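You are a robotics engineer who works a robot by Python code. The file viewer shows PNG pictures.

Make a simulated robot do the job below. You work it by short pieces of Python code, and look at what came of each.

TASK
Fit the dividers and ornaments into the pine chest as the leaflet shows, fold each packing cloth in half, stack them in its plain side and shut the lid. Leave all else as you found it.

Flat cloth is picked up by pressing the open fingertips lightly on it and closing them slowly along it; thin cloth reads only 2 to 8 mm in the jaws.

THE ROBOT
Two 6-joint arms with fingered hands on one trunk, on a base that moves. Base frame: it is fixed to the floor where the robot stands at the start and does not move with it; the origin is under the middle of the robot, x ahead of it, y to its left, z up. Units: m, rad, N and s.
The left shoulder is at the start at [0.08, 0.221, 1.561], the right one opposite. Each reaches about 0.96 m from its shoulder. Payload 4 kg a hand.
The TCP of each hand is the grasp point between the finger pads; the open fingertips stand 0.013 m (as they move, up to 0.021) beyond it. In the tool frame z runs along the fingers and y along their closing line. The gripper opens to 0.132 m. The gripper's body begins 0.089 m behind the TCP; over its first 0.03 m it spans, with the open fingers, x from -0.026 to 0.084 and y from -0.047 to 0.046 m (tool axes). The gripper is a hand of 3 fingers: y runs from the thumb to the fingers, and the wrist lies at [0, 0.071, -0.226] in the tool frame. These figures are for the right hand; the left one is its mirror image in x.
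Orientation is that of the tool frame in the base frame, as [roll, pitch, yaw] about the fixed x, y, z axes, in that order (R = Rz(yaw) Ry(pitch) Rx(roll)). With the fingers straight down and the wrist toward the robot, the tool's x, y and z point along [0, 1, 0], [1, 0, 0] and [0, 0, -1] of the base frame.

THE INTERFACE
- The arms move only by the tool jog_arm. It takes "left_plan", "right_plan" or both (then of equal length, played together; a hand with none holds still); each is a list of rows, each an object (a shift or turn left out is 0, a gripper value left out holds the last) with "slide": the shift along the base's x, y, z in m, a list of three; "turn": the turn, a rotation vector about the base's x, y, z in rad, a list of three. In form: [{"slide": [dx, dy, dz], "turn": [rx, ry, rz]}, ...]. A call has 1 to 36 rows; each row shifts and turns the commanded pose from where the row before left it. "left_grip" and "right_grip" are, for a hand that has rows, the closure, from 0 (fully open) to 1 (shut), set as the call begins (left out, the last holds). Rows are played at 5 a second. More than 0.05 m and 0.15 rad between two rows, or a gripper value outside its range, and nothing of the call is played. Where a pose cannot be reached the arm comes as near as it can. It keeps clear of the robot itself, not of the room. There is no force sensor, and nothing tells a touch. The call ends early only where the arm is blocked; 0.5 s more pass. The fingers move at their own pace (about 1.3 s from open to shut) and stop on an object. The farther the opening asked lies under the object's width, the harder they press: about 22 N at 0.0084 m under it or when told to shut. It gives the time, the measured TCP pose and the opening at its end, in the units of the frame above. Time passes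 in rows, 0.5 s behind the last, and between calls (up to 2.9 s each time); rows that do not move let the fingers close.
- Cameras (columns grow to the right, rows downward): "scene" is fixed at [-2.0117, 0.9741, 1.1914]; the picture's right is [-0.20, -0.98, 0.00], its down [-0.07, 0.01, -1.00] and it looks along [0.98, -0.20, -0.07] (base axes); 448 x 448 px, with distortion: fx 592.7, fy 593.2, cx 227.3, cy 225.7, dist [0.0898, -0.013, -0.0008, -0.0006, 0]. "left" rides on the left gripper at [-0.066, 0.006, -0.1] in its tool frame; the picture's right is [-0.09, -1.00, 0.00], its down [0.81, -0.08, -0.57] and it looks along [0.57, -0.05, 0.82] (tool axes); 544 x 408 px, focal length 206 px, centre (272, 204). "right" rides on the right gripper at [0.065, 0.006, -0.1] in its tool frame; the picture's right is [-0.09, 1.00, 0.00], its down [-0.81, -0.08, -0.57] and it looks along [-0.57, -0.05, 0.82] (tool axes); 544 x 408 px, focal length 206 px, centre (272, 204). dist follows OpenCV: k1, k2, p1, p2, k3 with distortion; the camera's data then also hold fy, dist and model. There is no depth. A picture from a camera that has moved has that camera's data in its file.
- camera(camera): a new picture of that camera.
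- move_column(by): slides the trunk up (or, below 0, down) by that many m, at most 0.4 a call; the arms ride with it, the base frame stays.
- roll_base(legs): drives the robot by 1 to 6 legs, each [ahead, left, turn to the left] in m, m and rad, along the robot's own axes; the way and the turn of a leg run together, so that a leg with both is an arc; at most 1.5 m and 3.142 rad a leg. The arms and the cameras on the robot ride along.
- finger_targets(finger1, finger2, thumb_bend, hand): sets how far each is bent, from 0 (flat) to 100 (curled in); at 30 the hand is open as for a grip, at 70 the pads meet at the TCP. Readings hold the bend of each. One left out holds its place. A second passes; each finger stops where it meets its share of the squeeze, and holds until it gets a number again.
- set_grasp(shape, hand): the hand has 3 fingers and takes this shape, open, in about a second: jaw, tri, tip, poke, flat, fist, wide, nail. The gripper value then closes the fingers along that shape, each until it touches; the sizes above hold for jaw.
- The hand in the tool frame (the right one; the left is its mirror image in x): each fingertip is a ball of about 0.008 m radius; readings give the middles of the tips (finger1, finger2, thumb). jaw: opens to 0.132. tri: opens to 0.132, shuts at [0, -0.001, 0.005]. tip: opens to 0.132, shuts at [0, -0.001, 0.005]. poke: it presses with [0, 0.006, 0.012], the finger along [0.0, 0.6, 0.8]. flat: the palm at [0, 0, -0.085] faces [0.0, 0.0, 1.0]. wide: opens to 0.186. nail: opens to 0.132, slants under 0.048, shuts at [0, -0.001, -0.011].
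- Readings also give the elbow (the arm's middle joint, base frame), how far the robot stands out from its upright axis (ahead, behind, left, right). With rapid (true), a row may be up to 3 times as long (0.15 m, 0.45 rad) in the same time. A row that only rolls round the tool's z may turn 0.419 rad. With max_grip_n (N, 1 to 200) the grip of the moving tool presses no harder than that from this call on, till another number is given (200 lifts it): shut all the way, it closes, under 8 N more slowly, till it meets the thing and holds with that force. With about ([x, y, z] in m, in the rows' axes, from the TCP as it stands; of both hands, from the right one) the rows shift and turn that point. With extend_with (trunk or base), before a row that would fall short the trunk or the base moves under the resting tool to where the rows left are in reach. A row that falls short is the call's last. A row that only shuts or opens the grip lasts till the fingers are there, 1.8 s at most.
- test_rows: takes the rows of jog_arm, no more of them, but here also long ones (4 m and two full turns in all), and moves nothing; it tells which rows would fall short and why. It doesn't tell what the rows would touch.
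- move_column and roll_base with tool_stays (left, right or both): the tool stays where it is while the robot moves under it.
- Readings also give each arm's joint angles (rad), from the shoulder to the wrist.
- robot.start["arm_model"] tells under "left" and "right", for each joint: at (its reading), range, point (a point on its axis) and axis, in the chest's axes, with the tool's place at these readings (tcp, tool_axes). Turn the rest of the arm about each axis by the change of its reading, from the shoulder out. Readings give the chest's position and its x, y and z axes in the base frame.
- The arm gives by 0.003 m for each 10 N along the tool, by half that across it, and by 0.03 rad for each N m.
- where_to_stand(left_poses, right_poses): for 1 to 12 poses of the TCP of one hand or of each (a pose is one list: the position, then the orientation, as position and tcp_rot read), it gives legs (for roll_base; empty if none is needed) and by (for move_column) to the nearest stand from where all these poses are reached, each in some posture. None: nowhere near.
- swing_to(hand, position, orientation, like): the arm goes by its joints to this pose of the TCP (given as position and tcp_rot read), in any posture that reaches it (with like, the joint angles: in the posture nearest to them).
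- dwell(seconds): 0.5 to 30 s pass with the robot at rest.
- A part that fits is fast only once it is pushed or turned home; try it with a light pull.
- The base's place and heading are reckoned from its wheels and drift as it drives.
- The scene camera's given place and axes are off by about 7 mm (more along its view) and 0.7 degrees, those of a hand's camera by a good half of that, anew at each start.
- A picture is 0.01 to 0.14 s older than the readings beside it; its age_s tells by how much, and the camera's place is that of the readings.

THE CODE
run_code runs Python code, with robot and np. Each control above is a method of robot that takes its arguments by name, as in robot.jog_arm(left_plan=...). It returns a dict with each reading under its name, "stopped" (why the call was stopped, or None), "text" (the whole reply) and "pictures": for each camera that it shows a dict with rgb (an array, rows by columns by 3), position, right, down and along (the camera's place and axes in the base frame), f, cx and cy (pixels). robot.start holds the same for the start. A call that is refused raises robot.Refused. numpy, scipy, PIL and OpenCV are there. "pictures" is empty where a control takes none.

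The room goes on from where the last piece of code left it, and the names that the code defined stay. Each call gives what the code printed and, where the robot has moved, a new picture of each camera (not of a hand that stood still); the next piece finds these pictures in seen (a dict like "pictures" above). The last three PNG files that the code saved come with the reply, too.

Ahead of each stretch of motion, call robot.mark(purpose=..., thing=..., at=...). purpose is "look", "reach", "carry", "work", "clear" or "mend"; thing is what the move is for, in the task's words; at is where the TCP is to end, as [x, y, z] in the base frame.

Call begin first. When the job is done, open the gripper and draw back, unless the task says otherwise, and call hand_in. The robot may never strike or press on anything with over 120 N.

Request:
begin()

```text
The code runs in /workdir/runs/start0.
clock: 0.0
left_position: [0.7287, 0.2207, 1.0301]
left_tcp_rot: [2.643, 0.0, 1.571]
left_grip_width: 0.1318
left_shape: jaw
left_bend: [30.0, 30.0, 30.0]
left_fingertips: [[-0.0123, 0.0733, 0.0047], [0.0122, 0.0741, 0.0045], [-0.0003, -0.0751, 0.0034]]
left_joint angles: [0.0, 0.641, 0.0, 0.99, 0.0, -1.824, 0.0]
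left_elbow: [0.334, 0.221, 1.282]
right_position: [0.6362, -0.2454, 0.9857]
right_tcp_rot: [-3.142, 0.0, 1.571]
right_grip_width: 0.1318
right_shape: jaw
right_bend: [30.0, 30.0, 30.0]
right_fingertips: [[0.0121, 0.0734, 0.0048], [-0.0128, 0.0742, 0.0045], [-0.0001, -0.0747, 0.0041]]
right_joint angles: [0.038, 0.819, 0.0, 0.513, -0.028, -2.026, -0.042]
right_elbow: [0.38, -0.233, 1.332]
trunk travel left (down, up): [-0.813, 0.027]
robot x, y, heading: [-0.0017, 0.0027, -0.003]
stands out: [0.81, 0.29, 0.29, 0.3]
chest position: [0.0059, -0.0001, 1.5605]
chest axes: [[1.0, 0.0, -0.0038], [0.0, 1.0, 0.0001], [0.0038, -0.0001, 1.0]]
at 0 s; pictures: scene, right, left
```

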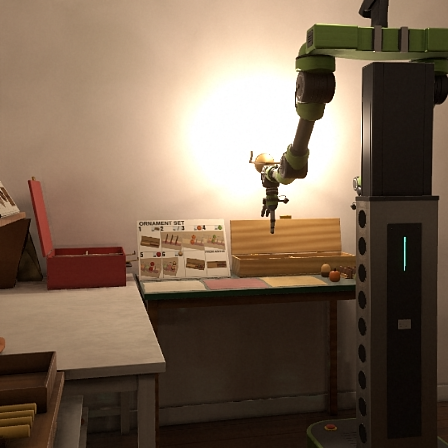

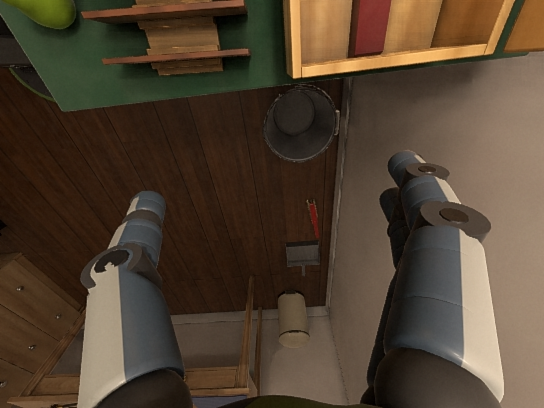

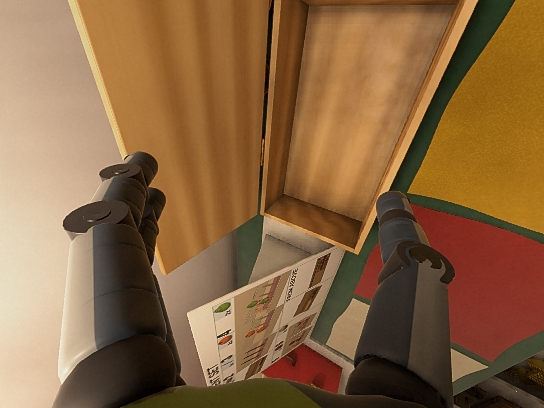

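```python
from PIL import Image
import cv2, os
print(os.getcwd())
s=robot.start
print(s.keys())
for k,v in s['pictures'].items():
    print(k,{a:(b if a!='rgb' else b.shape) for a,b in v.items()})
print(s['arm_model'])
def up(rgb,box=None,f=3,name='a.png'):
    im=Image.fromarray(rgb)
    if box: im=im.crop(box)
    im=im.resize((int(im.width*f),int(im.height*f)),Image.LANCZOS); im.save(name)
up(s['pictures']['scene']['rgb'],(120,190,370,320),5,'a.png')
up(s['pictures']['scene']['rgb'],(130,210,235,290),10,'b.png')
up(s['pictures']['left']['rgb'],None,2,'c.png')
```

```text
/workdir/runs/start0
dict_keys(['stopped', 'text', 'clock', 'left_position', 'left_tcp_rot', 'left_grip_width', 'left_shape', 'left_bend', 'left_fingertips', 'left_joint angles', 'left_elbow', 'right_position', 'right_tcp_rot', 'right_grip_width', 'right_shape', 'right_bend', 'right_fingertips', 'right_joint angles', 'right_elbow', 'trunk travel left (down, up)', 'robot x, y, heading', 'stands out', 'chest position', 'chest axes', 'pictures', 'arm_model'])
scene {'position': array([-2.0117,  0.9741,  1.1914]), 'right': array([-0.1986, -0.9801,  0.    ]), 'down': array([-0.066 ,  0.0134, -0.9977]), 'along': array([ 0.9778, -0.1982, -0.0674]), 'f': 592.7, 'cx': 227.3, 'cy': 225.7, 'fy': 593.2, 'dist': array([ 0.0898, -0.013 , -0.0008, -0.0006,  0.    ]), 'model': 'radial', 'age_s': 0.02, 'rgb': (448, 448, 3)}
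right {'position': array([ 0.6425, -0.1808,  1.0846]), 'right': array([ 0.9958, -0.0919, -0.001 ]), 'down': array([-0.0746, -0.8145,  0.5754]), 'along': array([-0.0537, -0.5729, -0.8179]), 'f': 206.4, 'cx': 272.0, 'cy': 204.0, 'age_s': 0.045, 'rgb': (408, 544, 3)}
left {'position': array([0.6865, 0.1556, 1.1216]), 'right': array([-0.8741, -0.0938, -0.4765]), 'down': array([-0.3423,  0.815 ,  0.4675]), 'along': array([ 0.3446,  0.5718, -0.7445]), 'f': 206.4, 'cx': 272.0, 'cy': 204.0, 'age_s': 0.034, 'rgb': (408, 544, 3)}
{'left': {'at': [-0.00017, 0.63966, 0.0, 0.98995, 0.0, -1.82439, 0.0], 'range': [[-1.8675, 1.8675], [-1.15192, 2.16421], [0.0, 0.0], [0.03491, 2.56563], [-2.86234, 2.86234], [-2.00713, 2.00713], [-3.00197, 3.00197]], 'point': [[0.0737, 0.2209, 0.104], [0.0741, 0.2209, 0.0004], [0.1416, 0.2209, -0.0896], [0.3295, 0.2209, -0.2768], [0.4411, 0.2209, -0.3078], [0.6732, 0.2208, -0.2933], [0.6599, 0.2208, -0.362]], 'axis': [[-0.0038, 0.0001, 1.0], [-0.0001, -1.0, 0.0001], [0.0, 0.0, 0.0], [-0.0001, -1.0, 0.0001], [-0.998, 0.0001, -0.0626], [-0.0001, -1.0, 0.0], [0.1899, 0.0, 0.9818]], 'slides': [False, False, False, False, False, False, False], 'tcp': [0.7209, 0.2208, -0.5249], 'tool_axes': [[0.0001, 1.0, 0.0], [0.8741, -0.0001, 0.4857], [0.4857, -0.0001, -0.8741]]}, 'right': {'at': [0.03927, 0.81873, 0.0, 0.51225, -0.0281, -2.02563, -0.04241], 'range': [[-1.8675, 1.8675], [-1.15192, 2.16421], [0.0, 0.0], [0.03491, 2.56563], [-2.86234, 2.86234], [-2.00713, 2.00713], [-3.00197, 3.00197]], 'point': [[0.0737, -0.2207, 0.104], [0.0741, -0.2207, 0.0004], [0.1565, -0.224, -0.0761], [0.3745, -0.2325, -0.2269], [0.4719, -0.2363, -0.2894], [0.6979, -0.2452, -0.3438], [0.6533, -0.2452, -0.3977]], 'axis': [[0.0038, -0.0001, -1.0], [-0.0392, -0.9992, -0.0001], [0.0, 0.0, 0.0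], [-0.0392, -0.9992, -0.0001], [0.9715, -0.0381, -0.2338], [-0.0327, -0.9991, 0.0272], [-0.6376, -0.0001, -0.7703]], 'slides': [False, False, False, False, False, False, False], 'tcp': [0.6287, -0.2452, -0.5699], 'tool_axes': [[0.0, 1.0, -0.0002], [1.0, 0.0, 0.0067], [0.0067, -0.0002, -1.0]]}}
at 0 s; pictures: a.png, b.png, c.png
```

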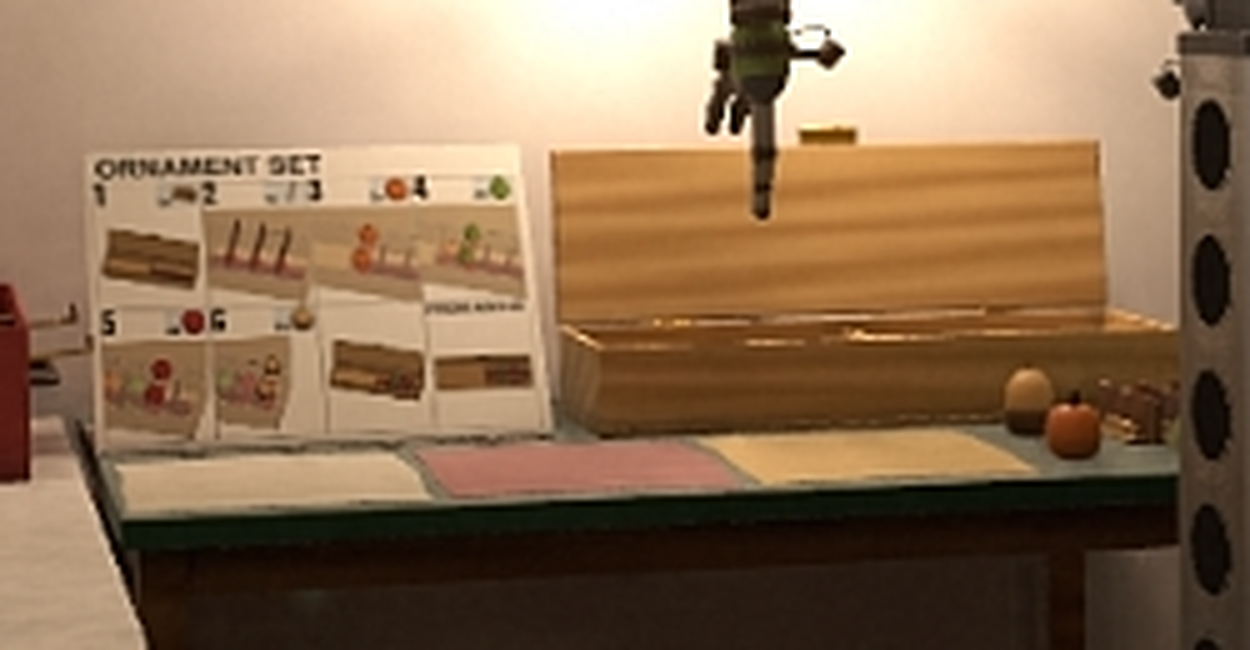

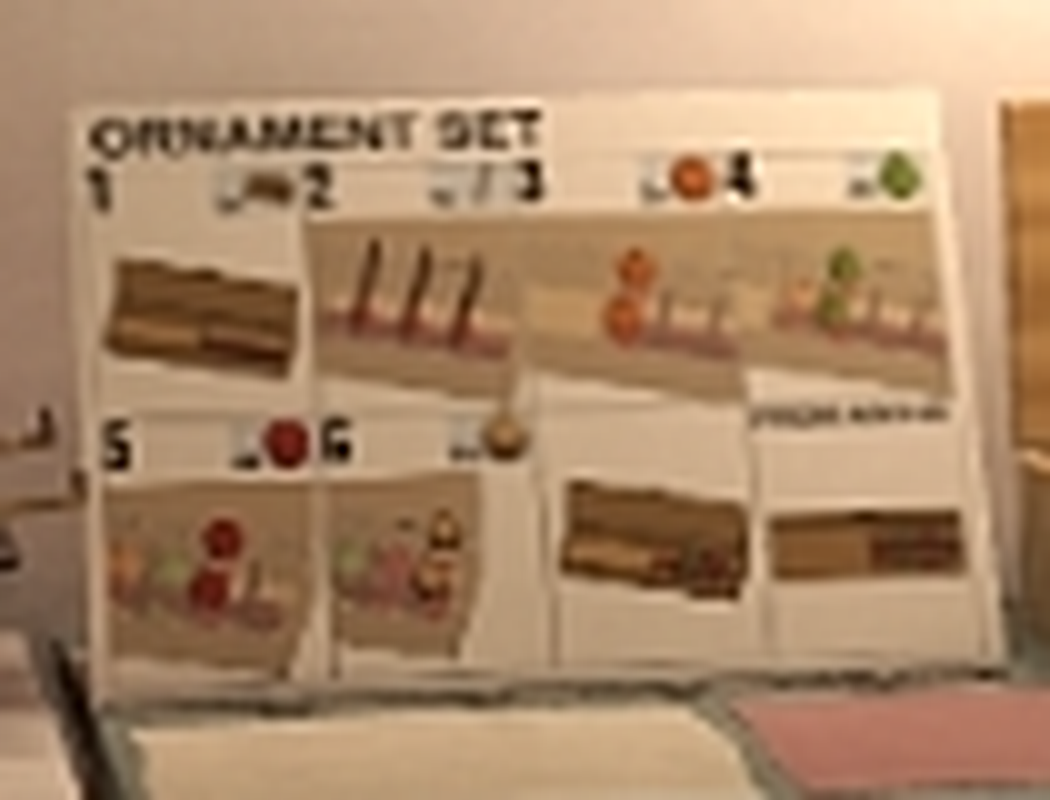

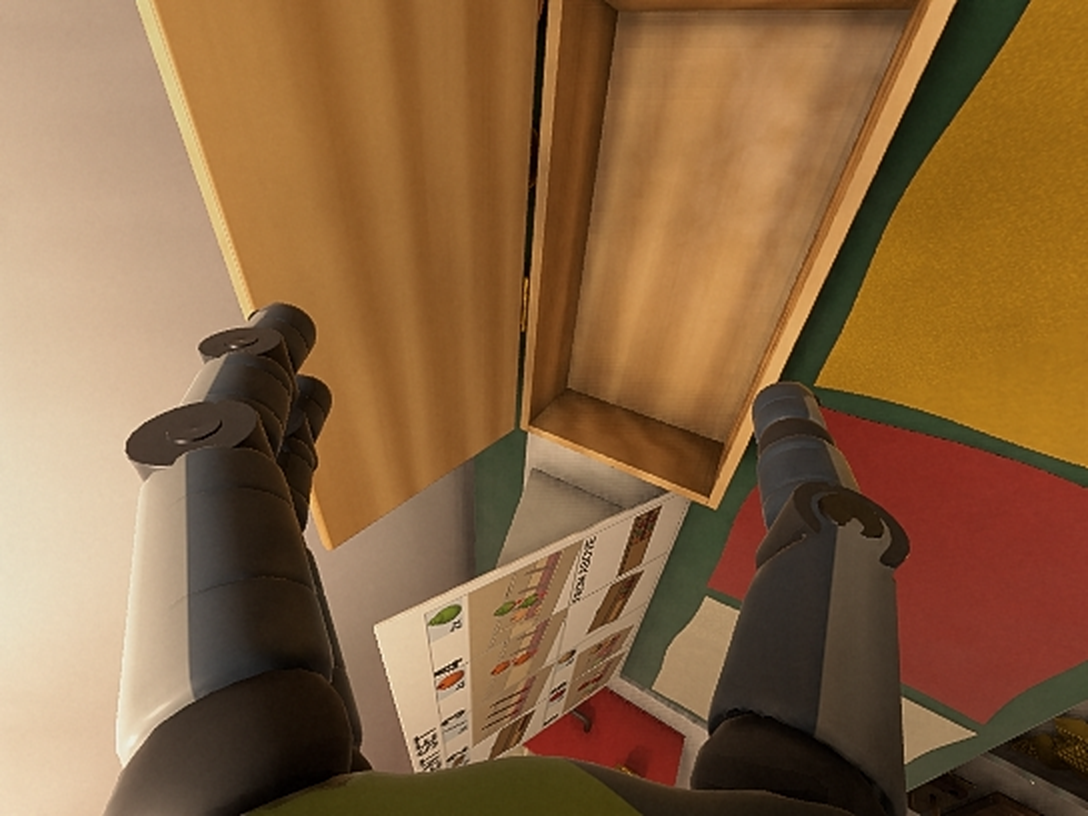

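```python
from scipy.spatial.transform import Rotation as Rot
np.set_printoptions(precision=4,suppress=True,linewidth=150)
def ray(p,u,v):
    if 'dist' in p and p.get('dist') is not None:
        K=np.array([[p['f'],0,p['cx']],[0,p.get('fy',p['f']),p['cy']],[0,0,1]])
        x,y=cv2.undistortPoints(np.array([[[u,v]]],float),K,np.array(p['dist']))[0,0]
    else:
        x,y=(u-p['cx'])/p['f'],(v-p['cy'])/p['f']
    d=np.array(p['along'])+x*np.array(p['right'])+y*np.array(p['down'])
    return np.array(p['position']),d/np.linalg.norm(d)
def onz(p,u,v,z):
    o,d=ray(p,u,v); return o+d*(z-o[2])/d[2]
def proj(p,X):
    X=np.atleast_2d(X)-np.array(p['position'])
    z=X@p['along']; x=X@p['right']/z; y=X@p['down']/z
    if 'dist' in p:
        k1,k2,p1,p2,k3=p['dist']; r2=x*x+y*y; c=1+k1*r2+k2*r2*r2
        x,y=x*c+2*p1*x*y+p2*(r2+2*x*x), y*c+p1*(r2+2*y*y)+2*p2*x*y
    return np.c_[p['cx']+p['f']*x,p['cy']+p.get('fy',p['f'])*y]
def tri(*obs):
    A=np.zeros((3,3));b=np.zeros(3)
    for p,u,v in obs:
        o,d=ray(p,u,v); M=np.eye(3)-np.outer(d,d); A+=M;b+=M@o
    X=np.linalg.solve(A,b)
    return X,[np.round(proj(p,X)[0]-[u,v],1).tolist() for p,u,v in obs]
P0=s['pictures']; S,L,R=P0['scene'],P0['left'],P0['right']
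def sc(x,y): return (120+x/5,190+y/5)
print('front-left top of chest',tri((S,*sc(600,348)),(L,714/2,507/2)))
print('back-left top of chest',tri((S,*sc(560,326)),(L,522/2,430/2)))
print('lid top-left',tri((S,*sc(551,151)),(L,327/2,549/2)))
print('leaflet top right',tri((S,*sc(519,146)),(L,375/2,628/2)))
print('yellow far left',tri((S,*sc(697,437)),(L,815/2,385/2)))
print('red near left',tri((S,*sc(450,496)),(L,985/2,724/2)))
up(R['rgb'],(0,0,544,200),2.5,'a.png')
up(S['rgb'],None,2.5,'b.png')
```

```text
front-left top of chest (array([0.6537, 0.3801, 0.8547]), [[-1.3, -1.1], [3.1, -4.2]])
back-left top of chest (array([0.8239, 0.3816, 0.8565]), [[-1.1, -1.2], [2.7, -3.7]])
lid top-left (array([0.8588, 0.3801, 1.029 ]), [[-0.5, -1.6], [5.9, -5.6]])
leaflet top right (array([0.8182, 0.42  , 1.0367]), [[-0.4, -1.7], [5.5, -6.2]])
yellow far left (array([0.6171, 0.2976, 0.7723]), [[-1.5, -0.5], [3.6, -4.0]])
red near left (array([0.3583, 0.571 , 0.7735]), [[-1.2, -1.1], [2.2, -2.9]])
at 0 s; pictures: a.png, b.png
```

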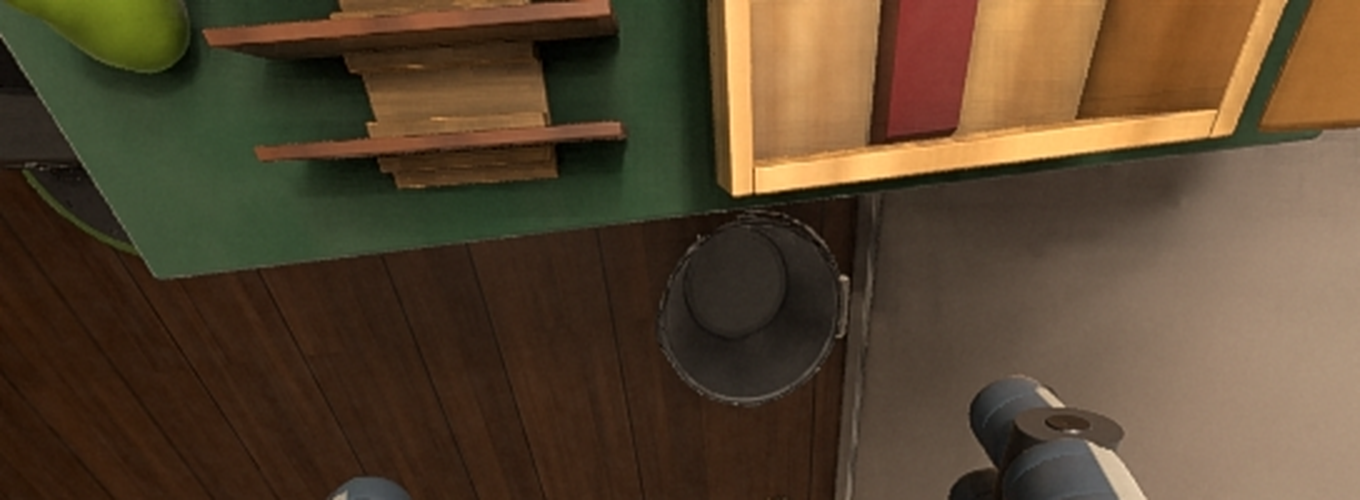

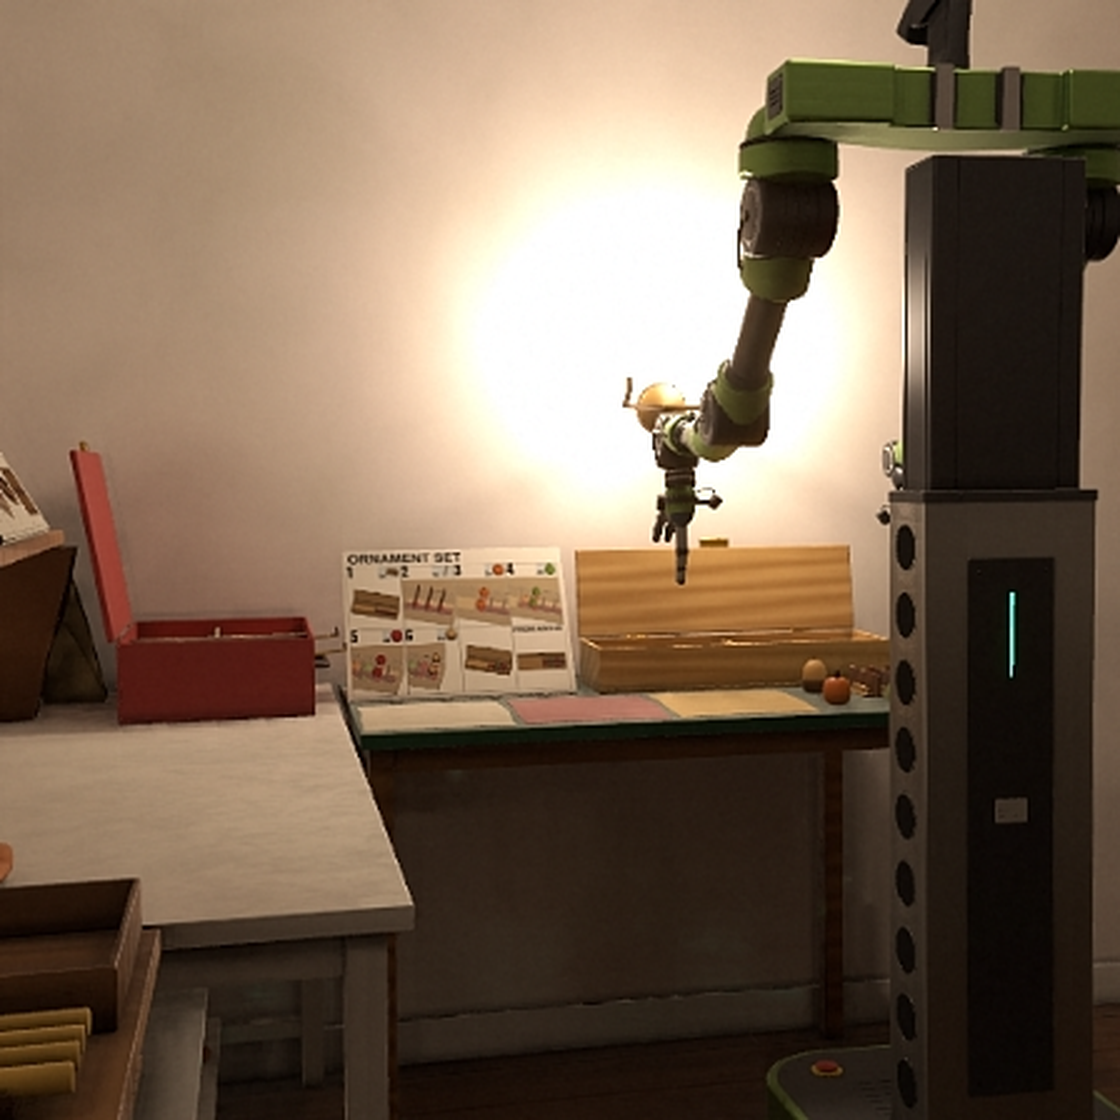

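```python
from scipy.optimize import least_squares
AM=s['arm_model']
def fk(h,q,chest=None):
    m=AM[h]; Rm=np.eye(3); t=np.zeros(3); pts=[]
    for i in range(7):
        a=np.array(m['axis'][i]); p=np.array(m['point'][i])
        pts.append(Rm@p+t)
        if np.linalg.norm(a)<.5: continue
        Ri=Rot.from_rotvec(a/np.linalg.norm(a)*(q[i]-m['at'][i])).as_matrix()
        t=t+Rm@(p-Ri@p); Rm=Rm@Ri
    X=Rm@np.array(m['tcp'])+t; Q=Rm@np.array(m['tool_axes']).T
    cp,cR=chest if chest is not None else (np.array(last['chest position']),np.array(last['chest axes']).T)
    return cR@X+cp, cR@Q, np.array([cR@p+cp for p in pts])
last=s
def rotm(e): return Rot.from_euler('xyz',e).as_matrix()
for h in('left','right'):
    X,Q,_=fk(h,s[h+'_joint angles']); print(X,s[h+'_position'],Rot.from_matrix(Q).as_euler('xyz'),s[h+'_tcp_rot'])
IDX=[0,1,3,4,5,6]
def ik(h,X,Q,q0=None,chest=None):
    q0=np.array(last[h+'_joint angles'] if q0 is None else q0,float)
    rg=np.array(AM[h]['range'])[IDX]
    def f(v):
        q=np.zeros(7);q[IDX]=v
        x,r,_=fk(h,q,chest)
        return np.r_[x-X,0.3*Rot.from_matrix(r@Q.T).as_rotvec()]
    r=least_squares(f,np.clip(q0[IDX],rg[:,0]+1e-3,rg[:,1]-1e-3),bounds=(rg[:,0],rg[:,1]),xtol=1e-6,ftol=1e-8,max_nfev=60)
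    q=np.zeros(7);q[IDX]=r.x
    return q,np.linalg.norm(r.fun)
def tool(yaw=0,fwd=0,side=0):
    # fingers down, turned by yaw (deg) about base z from the home orientation, then leaned: fwd = fingers point ahead, side = fingers point left
    Q=rotm([np.pi,0,np.pi/2])
    return Rot.from_euler('x',side,degrees=True).as_matrix()@Rot.from_euler('y',-fwd,degrees=True).as_matrix()@Rot.from_euler('z',yaw,degrees=True).as_matrix()@Q
for yaw in (0,45,90,135,180,-45,-90,-135):
    for X in ([0.55,-0.25,0.83],[0.74,-0.1,0.83],[0.74,-0.1,0.95]):
        q,e=ik('right',np.array(X),tool(yaw)); print(yaw,X,q.round(2),round(e,4))
zt=0.772
for n,(x,y) in dict(tfl=(125,522),wnl=(124,510),wfl=(114,466),wfr=(395,451),wnr=(436,499),rfl=(415,449),rfr=(685,439),rnr=(742,486),ynl=(762,484),yfr=(965,431),ynr=(1035,471),acorn=(1028,436),pump=(1073,459)).items():
    print(n,onz(S,*sc(x,y),zt))
for n,(x,y) in dict(tcorner=(158,279),tback=(1320,138)).items(): print(n,onz(R,x/2.5,y/2.5,zt))
for n,(x,y) in dict(cfr=(733,196),cbr=(1232,134)).items(): print(n,onz(R,x/2.5,y/2.5,.855))
for n,(x,y) in dict(d1=(256,155),d2=(624,131),d3=(205,38),d4=(610,8)).items(): print(n,onz(R,x/2.5,y/2.5,.835))
for n,(x,y) in dict(wt1=(413,906),wt2=(332,686)).items(): print(n,onz(S,x/2.5,y/2.5,.77))
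```

```text
[0.7256 0.2209 1.0338] [0.7287, 0.2207, 1.0301] [ 2.6364 -0.0001  1.5708] [2.643, 0.0, 1.571]
[ 0.6328 -0.2446  0.9886] [0.6362, -0.2454, 0.9857] [3.138  0.0003 1.5717] [-3.142, 0.0, 1.571]
0 [0.55, -0.25, 0.83] [ 0.05  0.72  0.    0.21 -0.03 -1.59 -0.04] 0.0159
0 [0.74, -0.1, 0.83] [-0.17  0.84  0.    0.21  0.11 -1.48  0.13] 0.1431
0 [0.74, -0.1, 0.95] [-0.16  0.98  0.    0.21  0.11 -1.7   0.15] 0.0906
45 [0.55, -0.25, 0.83] [-0.04  0.7   0.    0.21 -0.45 -1.47 -0.57] 0.0034
45 [0.74, -0.1, 0.83] [-0.23  0.83  0.    0.21 -0.34 -1.42 -0.43] 0.1369
45 [0.74, -0.1, 0.95] [-0.23  0.97  0.    0.21 -0.35 -1.63 -0.49] 0.0836
90 [0.55, -0.25, 0.83] [-0.09  0.37  0.    0.79 -0.72 -1.32 -1.24] 0.0
90 [0.74, -0.1, 0.83] [-0.27  0.81  0.    0.21 -0.71 -1.14 -0.94] 0.1113
90 [0.74, -0.1, 0.95] [-0.28  0.95  0.    0.21 -0.68 -1.33 -1.06] 0.0545
135 [0.55, -0.25, 0.83] [-0.05  0.19  0.    1.06 -0.68 -0.86 -1.96] 0.0
135 [0.74, -0.1, 0.83] [-0.26  0.77  0.    0.21 -0.93 -0.71 -1.44] 0.0793
135 [0.74, -0.1, 0.95] [-0.27  0.92  0.    0.21 -0.8  -0.88 -1.64] 0.0173
180 [0.55, -0.25, 0.83] [ 0.    0.13  0.    1.13 -0.15 -0.56 -3.  ] 0.0275
180 [0.74, -0.1, 0.83] [-0.2   0.75  0.    0.21 -0.53 -0.24 -2.47] 0.0598
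180 [0.74, -0.1, 0.95] [-0.2   0.77  0.    0.49 -0.24 -0.58 -2.79] 0.0
-45 [0.55, -0.25, 0.83] [ 0.15  0.7   0.    0.21  0.39 -1.5   0.49] 0.0067
-45 [0.74, -0.1, 0.83] [-0.11  0.82  0.    0.21  0.53 -1.31  0.68] 0.1269
-45 [0.74, -0.1, 0.95] [-0.1   0.96  0.    0.21  0.52 -1.51  0.76] 0.0723
-90 [0.55, -0.25, 0.83] [ 0.21  0.41  0.    0.73  0.7  -1.37  1.14] 0.0
-90 [0.74, -0.1, 0.83] [-0.09  0.79  0.    0.21  0.84 -0.95  1.17] 0.0962
-90 [0.74, -0.1, 0.95] [-0.08  0.93  0.    0.21  0.77 -1.14  1.31] 0.0372
-135 [0.55, -0.25, 0.83] [ 0.19  0.21  0.    1.03  0.72 -0.94  1.82] 0.0
-135 [0.74, -0.1, 0.83] [-0.12  0.76  0.    0.21  0.93 -0.48  1.74] 0.0675
-135 [0.74, -0.1, 0.95] [-0.12  0.91  0.    0.21  0.71 -0.66  2.  ] 0.0033
tfl [0.2793 0.8341 0.772 ]
wnl [0.3316 0.8316 0.772 ]
wfl [0.5467 0.8268 0.772 ]
wfr [0.5766 0.5778 0.772 ]
wnr [0.3292 0.5824 0.772 ]
rfl [0.5841 0.5587 0.772 ]
rfr [0.5919 0.3081 0.772 ]
rnr [0.3397 0.3238 0.772 ]
ynl [0.3459 0.3049 0.772 ]
yfr [0.5888 0.0412 0.772 ]
ynr [0.365  0.0587 0.772 ]
acorn [ 0.5494 -0.0053  0.772 ]
pump [0.4187 0.0032 0.772 ]
tcorner [ 0.3435 -0.2143  0.772 ]
tback [ 0.9554 -0.2061  0.772 ]
cfr [ 0.661  -0.1978  0.855 ]
cbr [ 0.8401 -0.1952  0.855 ]
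d1 [ 0.4736 -0.1678  0.835 ]
d2 [ 0.621  -0.1737  0.835 ]
d3 [ 0.4749 -0.1331  0.835 ]
d4 [ 0.6214 -0.1388  0.835 ]
wt1 [-0.6124  0.8417  0.77  ]
wt2 [0.8259 0.8573 0.77  ]
at 0 s; pictures: none, as the robot has not moved
```

```python
def chest_at(dx=0,dy=0,dz=0):
    return (np.array([0.0059+dx,dy,1.5605+dz]),np.eye(3))
def best_ik(h,X,Q,ch,seeds=None):
    sg=1 if h=='right' else -1
    out=None
    for q0 in seeds or ([0,.6,0,1,0,-1.5,0],[0,.6,0,1,-.7*sg,-1.3,-1.2*sg]):
        q,e=ik(h,np.array(X,float),Q,q0,ch)
        if out is None or e<out[1]-1e-4: out=(q,e)
    return out
for dz in(-0.1,-0.15,-0.2,-0.25,-0.3):
    print('dz',dz)
    for X in ([0.55,-0.17,0.82],[0.55,-0.17,0.95],[0.74,-0.15,0.80],[0.74,0.05,0.80],[0.74,0.0,0.95],[0.42,0,0.8],[0.42,0,0.95],[0.45,-0.1,1.0]):
        q,e=best_ik('right',X,tool(90),chest_at(dz=dz)); print('  ',X,q.round(2),round(e,4))
```

```text
dz -0.1
   [0.55, -0.17, 0.82] [-0.25  0.3   0.    1.18 -0.67 -1.66 -1.32] 0.0
   [0.55, -0.17, 0.95] [-0.25  0.3   0.    1.56 -0.73 -1.95 -1.57] 0.0
   [0.74, -0.15, 0.8] [-0.2   0.88  0.    0.21 -0.71 -1.22 -1.06] 0.0683
   [0.74, 0.05, 0.8] [-0.47  0.91  0.    0.21 -0.62 -1.3  -0.87] 0.1152
   [0.74, 0.0, 0.95] [-0.41  1.08  0.    0.21 -0.63 -1.53 -1.05] 0.0438
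   [0.42, 0, 0.8] [-0.71  0.2   0.    1.26 -0.54 -1.91 -0.93] 0.0
   [0.42, 0, 0.95] [-0.66  0.11  0.    1.71 -0.63 -2.01 -1.2 ] 0.0704
   [0.45, -0.1, 1.0] [-0.43  0.06  0.    1.93 -0.74 -2.01 -1.53] 0.0628
dz -0.15
   [0.55, -0.17, 0.82] [-0.25  0.28  0.    1.35 -0.69 -1.78 -1.42] 0.0
   [0.55, -0.17, 0.95] [-0.25  0.32  0.    1.66 -0.77 -2.01 -1.67] 0.0129
   [0.74, -0.15, 0.8] [-0.21  0.94  0.    0.21 -0.7  -1.3  -1.11] 0.0461
   [0.74, 0.05, 0.8] [-0.47  0.97  0.    0.21 -0.61 -1.38 -0.91] 0.0943
   [0.74, 0.0, 0.95] [-0.42  1.15  0.    0.21 -0.63 -1.61 -1.1 ] 0.03
   [0.42, 0, 0.8] [-0.7   0.17  0.    1.43 -0.57 -2.01 -1.01] 0.0087
   [0.42, 0, 0.95] [-0.64  0.08  0.    1.84 -0.66 -2.01 -1.29] 0.0987
   [0.45, -0.1, 1.0] [-0.41  0.06  0.    2.03 -0.78 -2.01 -1.62] 0.089
dz -0.2
   [0.55, -0.17, 0.82] [-0.25  0.28  0.    1.49 -0.71 -1.89 -1.51] 0.0
   [0.55, -0.17, 0.95] [-0.24  0.33  0.    1.75 -0.8  -2.01 -1.76] 0.0393
   [0.74, -0.15, 0.8] [-0.21  1.    0.    0.21 -0.69 -1.38 -1.17] 0.0265
   [0.74, 0.05, 0.8] [-0.47  1.03  0.    0.21 -0.6  -1.46 -0.96] 0.0758
   [0.74, 0.0, 0.95] [-0.42  1.21  0.    0.21 -0.63 -1.68 -1.14] 0.0189
   [0.42, 0, 0.8] [-0.68  0.14  0.    1.57 -0.6  -2.01 -1.11] 0.0406
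   [0.42, 0, 0.95] [-0.63  0.08  0.    1.95 -0.71 -2.01 -1.38] 0.1258
   [0.45, -0.1, 1.0] [-0.41  0.08  0.    2.12 -0.83 -2.01 -1.72] 0.1144
dz -0.25
   [0.55, -0.17, 0.82] [-0.25  0.31  0.    1.61 -0.75 -1.99 -1.61] 0.0
   [0.55, -0.17, 0.95] [-0.23  0.36  0.    1.82 -0.84 -2.01 -1.86] 0.0644
   [0.74, -0.15, 0.8] [-0.21  1.06  0.    0.21 -0.68 -1.46 -1.22] 0.0095
   [0.74, 0.05, 0.8] [-0.48  1.09  0.    0.21 -0.6  -1.54 -1.  ] 0.0598
   [0.74, 0.0, 0.95] [-0.42  1.28  0.    0.21 -0.64 -1.75 -1.19] 0.0103
   [0.42, 0, 0.8] [-0.66  0.11  0.    1.71 -0.63 -2.01 -1.2 ] 0.0704
   [0.42, 0, 0.95] [-0.62  0.08  0.    2.05 -0.77 -2.01 -1.48] 0.1518
   [0.45, -0.1, 1.0] [-0.42  0.12  0.    2.19 -0.91 -2.01 -1.83] 0.1388
dz -0.3
   [0.55, -0.17, 0.82] [-0.24  0.32  0.    1.7  -0.78 -2.01 -1.71] 0.0236
   [0.55, -0.17, 0.95] [-0.23  0.4   0.    1.88 -0.9  -2.01 -1.95] 0.088
   [0.74, -0.15, 0.8] [-0.21  1.01  0.    0.47 -0.68 -1.64 -1.35] 0.0
   [0.74, 0.05, 0.8] [-0.48  1.15  0.    0.21 -0.61 -1.62 -1.04] 0.0463
   [0.74, 0.0, 0.95] [-0.42  1.35  0.    0.21 -0.65 -1.82 -1.24] 0.0043
   [0.42, 0, 0.8] [-0.64  0.08  0.    1.84 -0.66 -2.01 -1.29] 0.0987
   [0.42, 0, 0.95] [-0.63  0.12  0.    2.13 -0.85 -2.01 -1.59] 0.1766
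   [0.45, -0.1, 1.0] [-0.44  0.19  0.    2.23 -1.04 -2.01 -1.97] 0.1612
at 0 s; pictures: none, as the robot has not moved
```

```python
print('leg foot',onz(S,831/2.5,1038/2.5,0))
def onx(p,u,v,x):
    o,d=ray(p,u,v); return o+d*(x-o[0])/d[0]
for u in (372,397): print('left leg',onx(S,u/2.5,800/2.5,0.37))
for z in (0.15,0.2,0.25,0.3):
    print(z,[onz(R,u/2.5,v/2.5,z).round(3) for u,v in((25,170),(60,215),(138,251))], onz(S,768/2.5,1085/2.5,z), onz(S,827/2.5,1068/2.5,z), onz(S,860/2.5,1047/2.5,z))
print('column front', [onx(S,890/2.5,800/2.5,x) for x in (0.0,0.05,0.1)])
g=(255*(S['rgb']/255.)**0.5).astype(np.uint8); up(g,(120,270,448,448),3.5,'a.png')
g=(255*(R['rgb']/255.)**0.5).astype(np.uint8); up(g,(0,0,200,150),5,'b.png')
for yaw in (90,0,180):
  print('yaw',yaw,'rows: tcp z (trunk 0); cols: x ahead of base',np.arange(.2,.76,.05))
  for z in (1.15,1.1,1.05,1.0,.95,.9,.85,.8,.77):
    row=''
    for x in np.arange(.2,.76,.05):
        q,e=best_ik('right',[x,-0.2,z],tool(yaw if yaw<180 else 160),chest_at(),seeds=[[0,.4,0,1,-.7*(yaw>0),-1.3,-yaw/75]])
        row+=(' ok ' if e<1e-3 else ' -- ')
    print(z,row)
```

```text
leg foot [ 0.858  -0.1649  0.    ]
left leg [0.37  0.814 0.651]
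left leg [0.37  0.774 0.649]
0.15 [array([-0.349, -0.118,  0.15 ]), array([-0.343, -0.178,  0.15 ]), array([-0.255, -0.238,  0.15 ])] [0.3243 0.1582 0.15  ] [0.3723 0.035  0.15  ] [ 0.4486 -0.0571  0.15  ]
0.2 [array([-0.296, -0.121,  0.2  ]), array([-0.29 , -0.178,  0.2  ]), array([-0.207, -0.235,  0.2  ])] [0.2122 0.1974 0.2   ] [0.2579 0.0801 0.2   ] [ 0.3304 -0.0076  0.2   ]
0.25 [array([-0.243, -0.125,  0.25 ]), array([-0.237, -0.178,  0.25 ]), array([-0.159, -0.232,  0.25 ])] [0.1    0.2366 0.25  ] [0.1434 0.1252 0.25  ] [0.2123 0.0419 0.25  ]
0.3 [array([-0.19 , -0.128,  0.3  ]), array([-0.184, -0.179,  0.3  ]), array([-0.111, -0.229,  0.3  ])] [-0.0121  0.2757  0.3   ] [0.0289 0.1702 0.3   ] [0.0942 0.0915 0.3   ]
column front [array([0.    , 0.0869, 0.7015]), array([0.05  , 0.0649, 0.6893]), array([0.1   , 0.0428, 0.6771])]
yaw 90 rows: tcp z (trunk 0); cols: x ahead of base [0.2  0.25 0.3  0.35 0.4  0.45 0.5  0.55 0.6  0.65 0.7  0.75]
1.15  --  --  --  --  --  --  --  --  --  ok  ok  ok 
1.1  --  --  --  --  --  --  --  --  ok  ok  ok  ok 
1.05  --  --  --  --  --  ok  ok  ok  ok  ok  ok  -- 
1.0  --  ok  ok  ok  ok  ok  ok  ok  ok  ok  ok  -- 
0.95  ok  ok  ok  ok  ok  ok  ok  ok  ok  ok  --  -- 
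0.9  ok  ok  ok  ok  ok  ok  ok  ok  ok  --  --  -- 
0.85  ok  ok  ok  ok  ok  ok  ok  ok  ok  --  --  -- 
0.8  ok  ok  ok  ok  ok  ok  ok  ok  --  --  --  -- 
0.77  ok  ok  ok  ok  ok  ok  ok  --  --  --  --  -- 
yaw 0 rows: tcp z (trunk 0); cols: x ahead of base [0.2  0.25 0.3  0.35 0.4  0.45 0.5  0.55 0.6  0.65 0.7  0.75]
1.15  --  --  --  --  --  --  --  --  --  --  --  -- 
1.1  --  --  --  --  --  --  --  --  --  --  --  -- 
1.05  --  --  --  --  --  --  --  --  --  --  --  -- 
1.0  --  --  --  --  --  --  --  --  --  --  --  -- 
0.95  --  --  --  --  --  --  --  --  --  --  --  -- 
0.9  --  --  --  --  --  --  --  ok  --  --  --  -- 
0.85  ok  --  --  --  --  ok  ok  --  --  --  --  -- 
0.8  ok  ok  ok  ok  ok  ok  --  --  --  --  --  -- 
0.77  ok  ok  ok  ok  ok  ok  --  --  --  --  --  -- 
yaw 180 rows: tcp z (trunk 0); cols: x ahead of base [0.2  0.25 0.3  0.35 0.4  0.45 0.5  0.55 0.6  0.65 0.7  0.75]
1.15  --  --  --  ok  ok  ok  ok  ok  ok  ok  ok  ok 
1.1  --  --  ok  ok  ok  ok  ok  ok  ok  ok  ok  ok 
1.05  ok  ok  ok  ok  ok  ok  ok  ok  ok  ok  ok  ok 
1.0  ok  ok  ok  ok  ok  ok  ok  ok  ok  ok  ok  ok 
0.95  ok  ok  ok  ok  ok  ok  ok  ok  ok  ok  ok  ok 
0.9  ok  ok  ok  ok  ok  ok  ok  ok  ok  ok  ok  -- 
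0.85  ok  ok  ok  ok  ok  ok  ok  ok  ok  ok  --  -- 
0.8  ok  ok  ok  ok  ok  ok  ok  ok  ok  --  --  -- 
0.77  ok  ok  ok  ok  ok  ok  ok  ok  --  --  --  --
at 0 s; pictures: a.png, b.png
```

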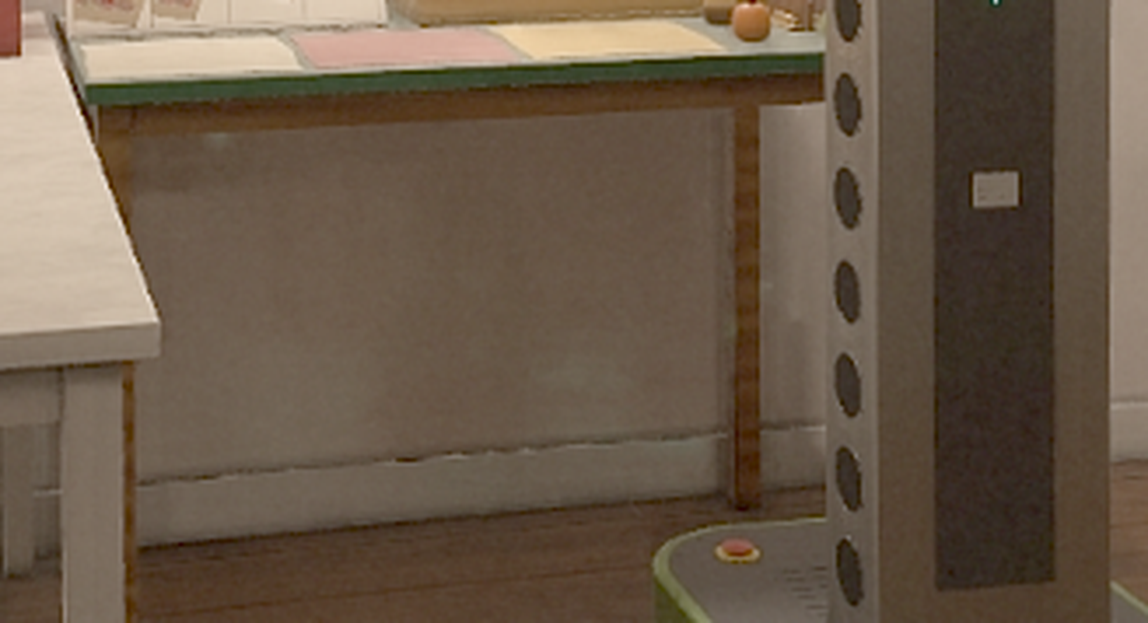

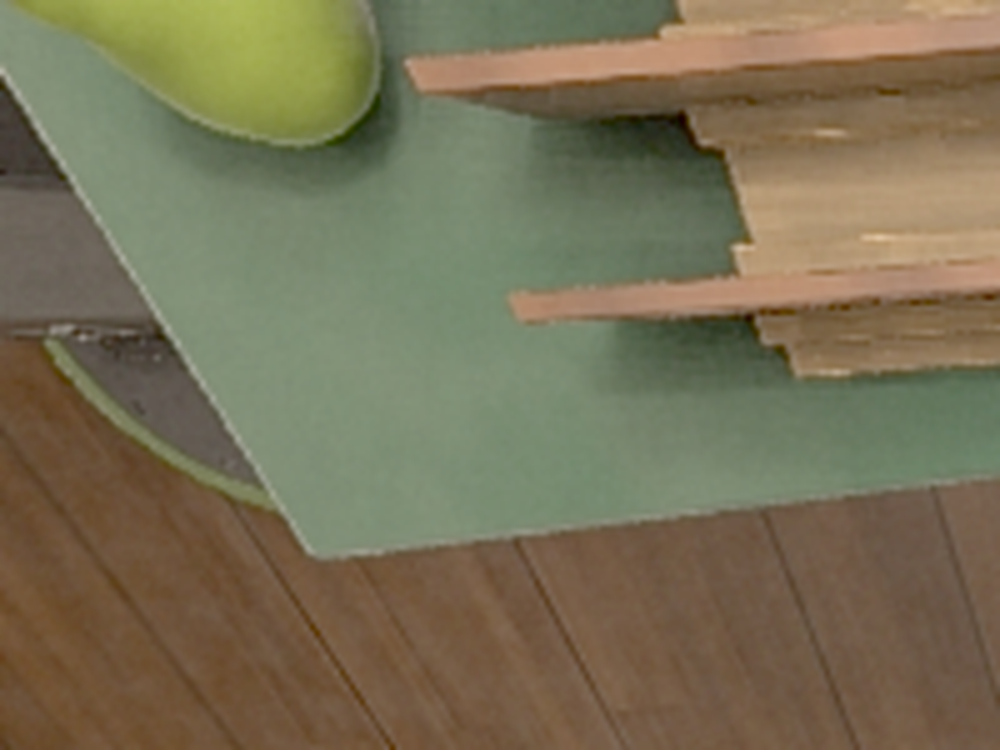

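```python
def ony(p,u,v,y):
    o,d=ray(p,u,v); return o+d*(y-o[1])/d[1]
for w in (0.08,0.1,0.12,0.14,.16):
    print(w,ony(S,925/2.5,800/2.5,w),ony(S,1097/2.5,800/2.5,-w),ony(S,890/2.5,800/2.5,w))
CAMT={}
for h in('left','right'):
    Q=rotm(s[h+'_tcp_rot']); p=P0[h]
    CAMT[h]=dict(position=Q.T@(p['position']-s[h+'_position']),right=Q.T@p['right'],down=Q.T@p['down'],along=Q.T@p['along'])
    print(CAMT[h])
def vcam(h,X,Q):
    c=CAMT[h]; return dict(position=np.array(X)+Q@c['position'],right=Q@c['right'],down=Q@c['down'],along=Q@c['along'],f=206.4,cx=272.,cy=204.)
LF=np.array([[0.818,0.42,1.037],onz(S,*sc(553,432),.772),onz(S,*sc(95,450),.772),onx(S,*sc(84,154),0.818)]); print(LF)
def preview(h,X,Q,polys):
    c=vcam(h,X,Q); im=(P0[h]['rgb']*0.6).astype(np.uint8).copy()
    for pl in polys:
        pl=np.array(pl,float)
        pts=np.concatenate([np.linspace(pl[i],pl[(i+1)%len(pl)],30) for i in range(len(pl))])
        ok=(pts-c['position'])@c['along']>0.02
        for u,v in proj(c,pts[ok]): 
            if abs(u)<2000 and abs(v)<2000: cv2.circle(im,(int(u),int(v)),1,(0,255,255),-1)
    return im
def Rz(d): return Rot.from_euler('z',d,degrees=True).as_matrix()
rect=lambda x0,x1,y0,y1,z:[[x0,y0,z],[x1,y0,z],[x1,y1,z],[x0,y1,z]]
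cl=[rect(.34,.59,.58,.83,.772),rect(.34,.59,.31,.56,.772),rect(.34,.59,.05,.30,.772)]
cands=[([0.60,0.50,0.97],Rz(-25)@tool(0,55)),([0.60,0.52,0.96],Rz(-30)@tool(0,60))]
ims=[]
for X,Q in cands:
    print(best_ik('left',X,Q,chest_at()), vcam('left',X,Q)['position'])
    ims.append(preview('left',X,Q,[LF]+cl))
ims2=[]
for X,Q in [([0.50,-0.07,1.0],tool(90)),([0.55,-0.10,1.0],tool(90))]:
    print(best_ik('right',X,Q,chest_at()))
    ims2.append(preview('right',X,Q,[rect(.655,.83,-.197,.38,.855),rect(.47,.62,-.17,-.09,.835),rect(.36,.58,-.13,.03,.772)]))
Image.fromarray(np.vstack([np.hstack(ims),np.hstack(ims2)])).save('a.png')
```

```text
0.08 [-0.1013  0.08    0.7241] [-0.2652 -0.08    0.7551] [0.0157 0.08   0.6977]
0.1 [-0.1441  0.1     0.7346] [-0.2321 -0.1     0.7468] [-0.0297  0.1     0.7087]
0.12 [-0.1868  0.12    0.745 ] [-0.1989 -0.12    0.7386] [-0.075   0.12    0.7198]
0.14 [-0.2295  0.14    0.7555] [-0.1658 -0.14    0.7303] [-0.1204  0.14    0.7308]
0.16 [-0.2723  0.16    0.7659] [-0.1326 -0.16    0.722 ] [-0.1657  0.16    0.7419]
{'position': array([-0.0651,  0.0067, -0.1005]), 'right': array([-0.0936, -0.9956,  0.0005]), 'down': array([ 0.8151, -0.0769, -0.5742]), 'along': array([ 0.5717, -0.0533,  0.8187])}
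{'position': array([ 0.0646,  0.0064, -0.0989]), 'right': array([-0.0921,  0.9958,  0.0014]), 'down': array([-0.8145, -0.0745, -0.5754]), 'along': array([-0.5729, -0.0541,  0.8179])}
[[0.818  0.42   1.037 ]
 [0.6565 0.4176 0.772 ]
 [0.6377 0.8381 0.772 ]
 [0.818  0.8366 1.0253]]
(array([ 0.72  ,  0.3958,  0.    ,  1.07  ,  0.2417, -1.3671, -1.1935]), np.float64(1.1874318426060105e-10)) [0.5013 0.4742 1.0331]
(array([ 0.7845,  0.5002,  0.    ,  0.833 ,  0.3513, -1.2604, -1.4038]), np.float64(5.5695803700197e-11)) [0.4949 0.5055 1.0161]
(array([-0.4865,  0.2513,  0.    ,  1.4792, -0.675 , -2.0054, -1.2924]), np.float64(8.46367825977887e-06))
(array([-0.3878,  0.3441,  0.    ,  1.3463, -0.6822, -1.9129, -1.3475]), np.float64(3.966880132901507e-15))
at 0 s; pictures: a.png
```

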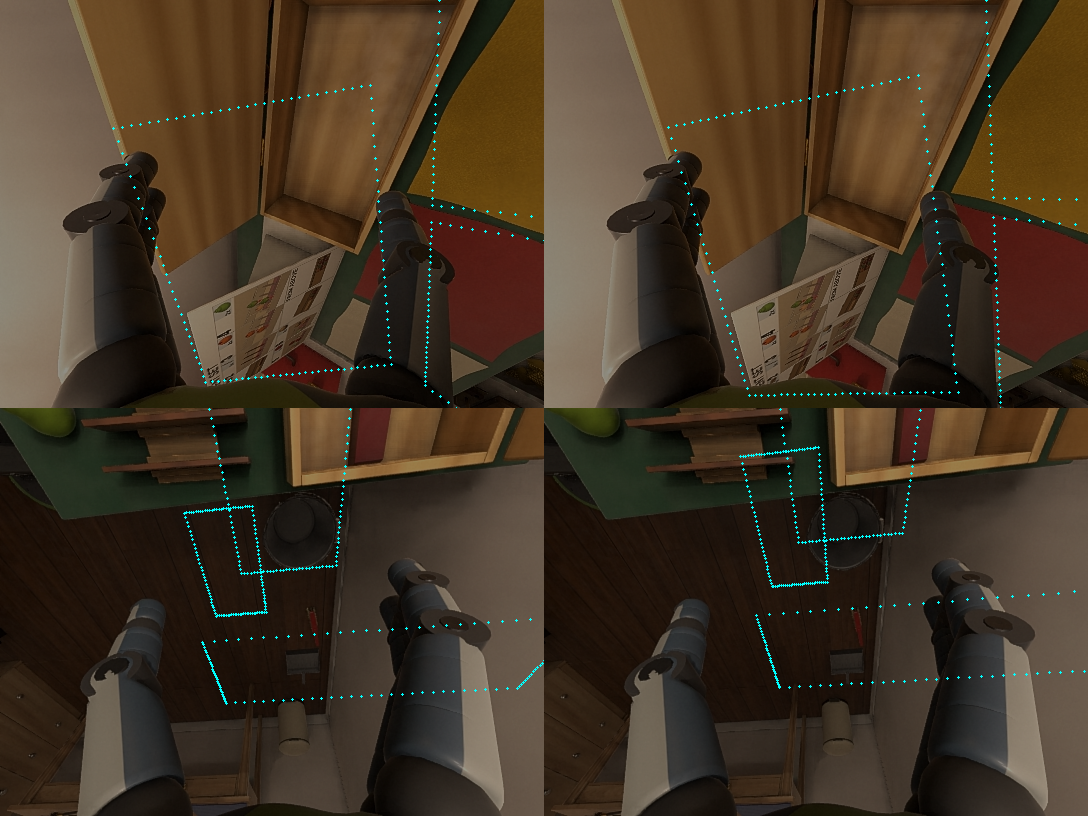

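```python
from scipy.spatial.transform import Slerp
def pose(h): return np.array(last[h+'_position'],float), rotm(last[h+'_tcp_rot'])
cmd={h:pose(h) for h in('left','right')}
PICS={}
def keep(r):
    global last
    last={**last,**{k:v for k,v in r.items() if k!='pictures'}}
    if r.get('stopped'): print('STOPPED',r['stopped'])
    return r
def dense(wps,blend=0.04,N=400):
    # wps: list of (X,Q); returns X(s),Q(s) for s in 0..len-1 with rounded corners
    X=np.array([w[0] for w in wps],float); n=len(wps)-1
    sl=Slerp(np.arange(n+1),Rot.from_matrix(np.array([w[1] for w in wps])))
    ss=np.linspace(0,n,N*n+1); P=np.c_[[np.interp(ss,np.arange(n+1),X[:,k]) for k in range(3)]].T
    for i in range(1,n):
        b=blend[i-1] if hasattr(blend,'__len__') else blend
        l0=np.linalg.norm(X[i]-X[i-1]); l1=np.linalg.norm(X[i+1]-X[i])
        if b<=0 or min(l0,l1)<1e-4: continue
        a0=min(.5,b/l0); a1=min(.5,b/l1)
        m=(ss>=i-a0)&(ss<=i+a1); t=np.where(ss[m]<i,.5*(ss[m]-i+a0)/a0,.5+.5*(ss[m]-i)/a1)[:,None]
        A=X[i]+(X[i-1]-X[i])*a0; B=X[i]+(X[i+1]-X[i])*a1
        P[m]=(1-t)**2*A+2*t*(1-t)*X[i]+t**2*B
    return ss,P,sl(ss)
def plan(paths,v=0.04,w=0.13,blend=0.04,ease=1.5,vend=None):
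    # paths: {hand:[(X,Q),...]} same number of waypoints for both hands; v may be a list per segment
    D={h:dense([cmd[h]]+[(np.array(a,float),b) for a,b in p],blend) for h,p in paths.items()}
    ss=next(iter(D.values()))[0]
    vv=np.array(v,float)[np.minimum(ss[:-1].astype(int),len(v)-1)] if hasattr(v,'__len__') else v
    c=np.zeros(len(ss)-1)
    for h,(s_,P,Rr) in D.items():
        c=np.maximum(c,np.maximum(np.linalg.norm(np.diff(P,axis=0),axis=1)/vv,(Rr[1:]*Rr[:-1].inv()).magnitude()/w))
    C=np.r_[0,np.cumsum(c+1e-9)]; T=C[-1]
    n=max(1,int(np.ceil(T+ease)))
    e=max(1e-6,min(ease,n/2))
    t=np.arange(n+1.); sp=T/(n-e)
    u=np.where(t<e,sp*t*t/(2*e),np.where(t>n-e,T-sp*(n-t)**2/(2*e),sp*(t-e/2)))
    idx=np.clip(np.searchsorted(C,u),0,len(C)-1); idx[0]=0; idx[-1]=len(C)-1
    return {h:[(P[i],Rr[int(i)].as_matrix()) for i in idx] for h,(s_,P,Rr) in D.items()}
def rows_of(seq):
    return [dict(slide=(b[0]-a[0]).tolist(),turn=Rot.from_matrix(b[1]@a[1].T).as_rotvec().tolist()) for a,b in zip(seq[:-1],seq[1:])]
def check(pl,chest=None,verbose=True):
    ok=True
    for h,seq in pl.items():
        q=np.array(last[h+'_joint angles']); worst=0; mn=np.full(7,9.);mx=-mn
        for X,Q in seq:
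            q,e=ik(h,X,Q,q,chest); worst=max(worst,e); mn=np.minimum(mn,q);mx=np.maximum(mx,q)
        if verbose: print(h,len(seq)-1,'rows, worst ik',round(worst,4),'min',mn[IDX].round(2),'max',mx[IDX].round(2))
        ok&=worst<0.004
    return ok
def play(pl,**kw):
    rows={h:rows_of(seq) for h,seq in pl.items()}; n=len(next(iter(rows.values())))
    for i in range(0,n,36):
        r=keep(robot.jog_arm(**{h+'_plan':rw[i:i+36] for h,rw in rows.items()},**kw))
        if r.get('stopped'):
            print(r['text'])
            for h in pl: cmd[h]=pose(h)
            return r
    for h,seq in pl.items():
        cmd[h]=seq[-1]; X,Q=pose(h)
        print(h,'at',X,'err mm',((X-seq[-1][0])*1000).round(1),'rot err',Rot.from_matrix(Q@seq[-1][1].T).as_rotvec().round(3),'w',last[h+'_grip_width'])
    return r
def move(left=None,right=None,v=0.04,w=0.13,blend=0.04,ease=1.5,force=False,**kw):
    pl=plan({h:p for h,p in(('left',left),('right',right)) if p is not None},v,w,blend,ease)
    if not check(pl) and not force: raise Exception('not reachable by my model')
    return play(pl,**kw)
def snap(h,name=None):
    p=robot.camera(camera=h)['pictures'][h]
    if name: PICS[name]=p
    return p
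robot.mark(purpose='look',thing='leaflet',at=[0.60,0.52,0.97])
r=move(left=[([0.60,0.52,0.97],Rz(-25)@tool(0,57))],right=[([0.51,-0.08,0.985],tool(90))])
print(r['text'])
L1=snap('left','L1');R1=snap('right','R1')
Image.fromarray(np.rot90(L1['rgb'],-1)).resize((408*3,544*3),Image.LANCZOS).crop((0,250,1224,1350)).save('a.png')
up(R1['rgb'],None,2.5,'b.png')
```

```text
left 14 rows, worst ik 0.0 min [-0.    0.36  0.95 -0.01 -1.81 -1.25] max [ 0.76  0.66  1.27  0.28 -1.33  0.  ]
right 14 rows, worst ik 0.0316 min [-0.46  0.27  0.4  -0.67 -2.01 -1.29] max [ 0.04  0.87  1.42 -0.03 -1.95 -0.04]
Traceback (most recent call last):
  File "code7", line 72, in <module>
    r=move(left=[([0.60,0.52,0.97],Rz(-25)@tool(0,57))],right=[([0.51,-0.08,0.985],tool(90))])
  File "code7", line 65, in move
    if not check(pl) and not force: raise Exception('not reachable by my model')
                                    ^^^^^^^^^^^^^^^^^^^^^^^^^^^^^^^^^^^^^^^^^^^^
Exception: not reachable by my model
at 0 s; pictures: none, as the robot has not moved
```

```python
def mid(h,tgt,f=0.5):
    X,Q=cmd[h]; return (X+(np.array(tgt[0])-X)*f, Rot.from_rotvec(Rot.from_matrix(tgt[1]@Q.T).as_rotvec()*f).as_matrix()@Q)
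def snap(h,name=None):
    p=robot.camera(camera=h)['pictures'][h]
    if name: PICS[name]=p
    return p
tl=([0.60,0.52,0.97],Rz(-25)@tool(0,57))
robot.mark(purpose='look',thing='leaflet',at=[0.60,0.52,0.97])
r=move(left=[mid('left',tl),tl],right=[([0.59,-0.18,0.985],tool(50,7)),([0.51,-0.08,0.985],tool(90))],blend=0.1)
print(r['text'])
L1=snap('left','L1');R1=snap('right','R1')
Image.fromarray(np.rot90(L1['rgb'],-1)).resize((408*3,544*3),Image.LANCZOS).crop((0,250,1224,1350)).save('a.png')
up(R1['rgb'],None,2.5,'b.png')
```

```text
left 14 rows, worst ik 0.0 min [-0.    0.36  0.95 -0.01 -1.81 -1.25] max [ 0.76  0.66  1.27  0.28 -1.33  0.  ]
right 14 rows, worst ik 0.0182 min [-0.46  0.27  0.4  -0.67 -2.01 -1.29] max [ 0.04  0.87  1.42 -0.03 -1.95 -0.04]
Traceback (most recent call last):
  File "code8", line 10, in <module>
    r=move(left=[mid('left',tl),tl],right=[([0.59,-0.18,0.985],tool(50,7)),([0.51,-0.08,0.985],tool(90))],blend=0.1)
  File "code7", line 65, in move
    if not check(pl) and not force: raise Exception('not reachable by my model')
                                    ^^^^^^^^^^^^^^^^^^^^^^^^^^^^^^^^^^^^^^^^^^^^
Exception: not reachable by my model
at 0 s; pictures: none, as the robot has not moved
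```

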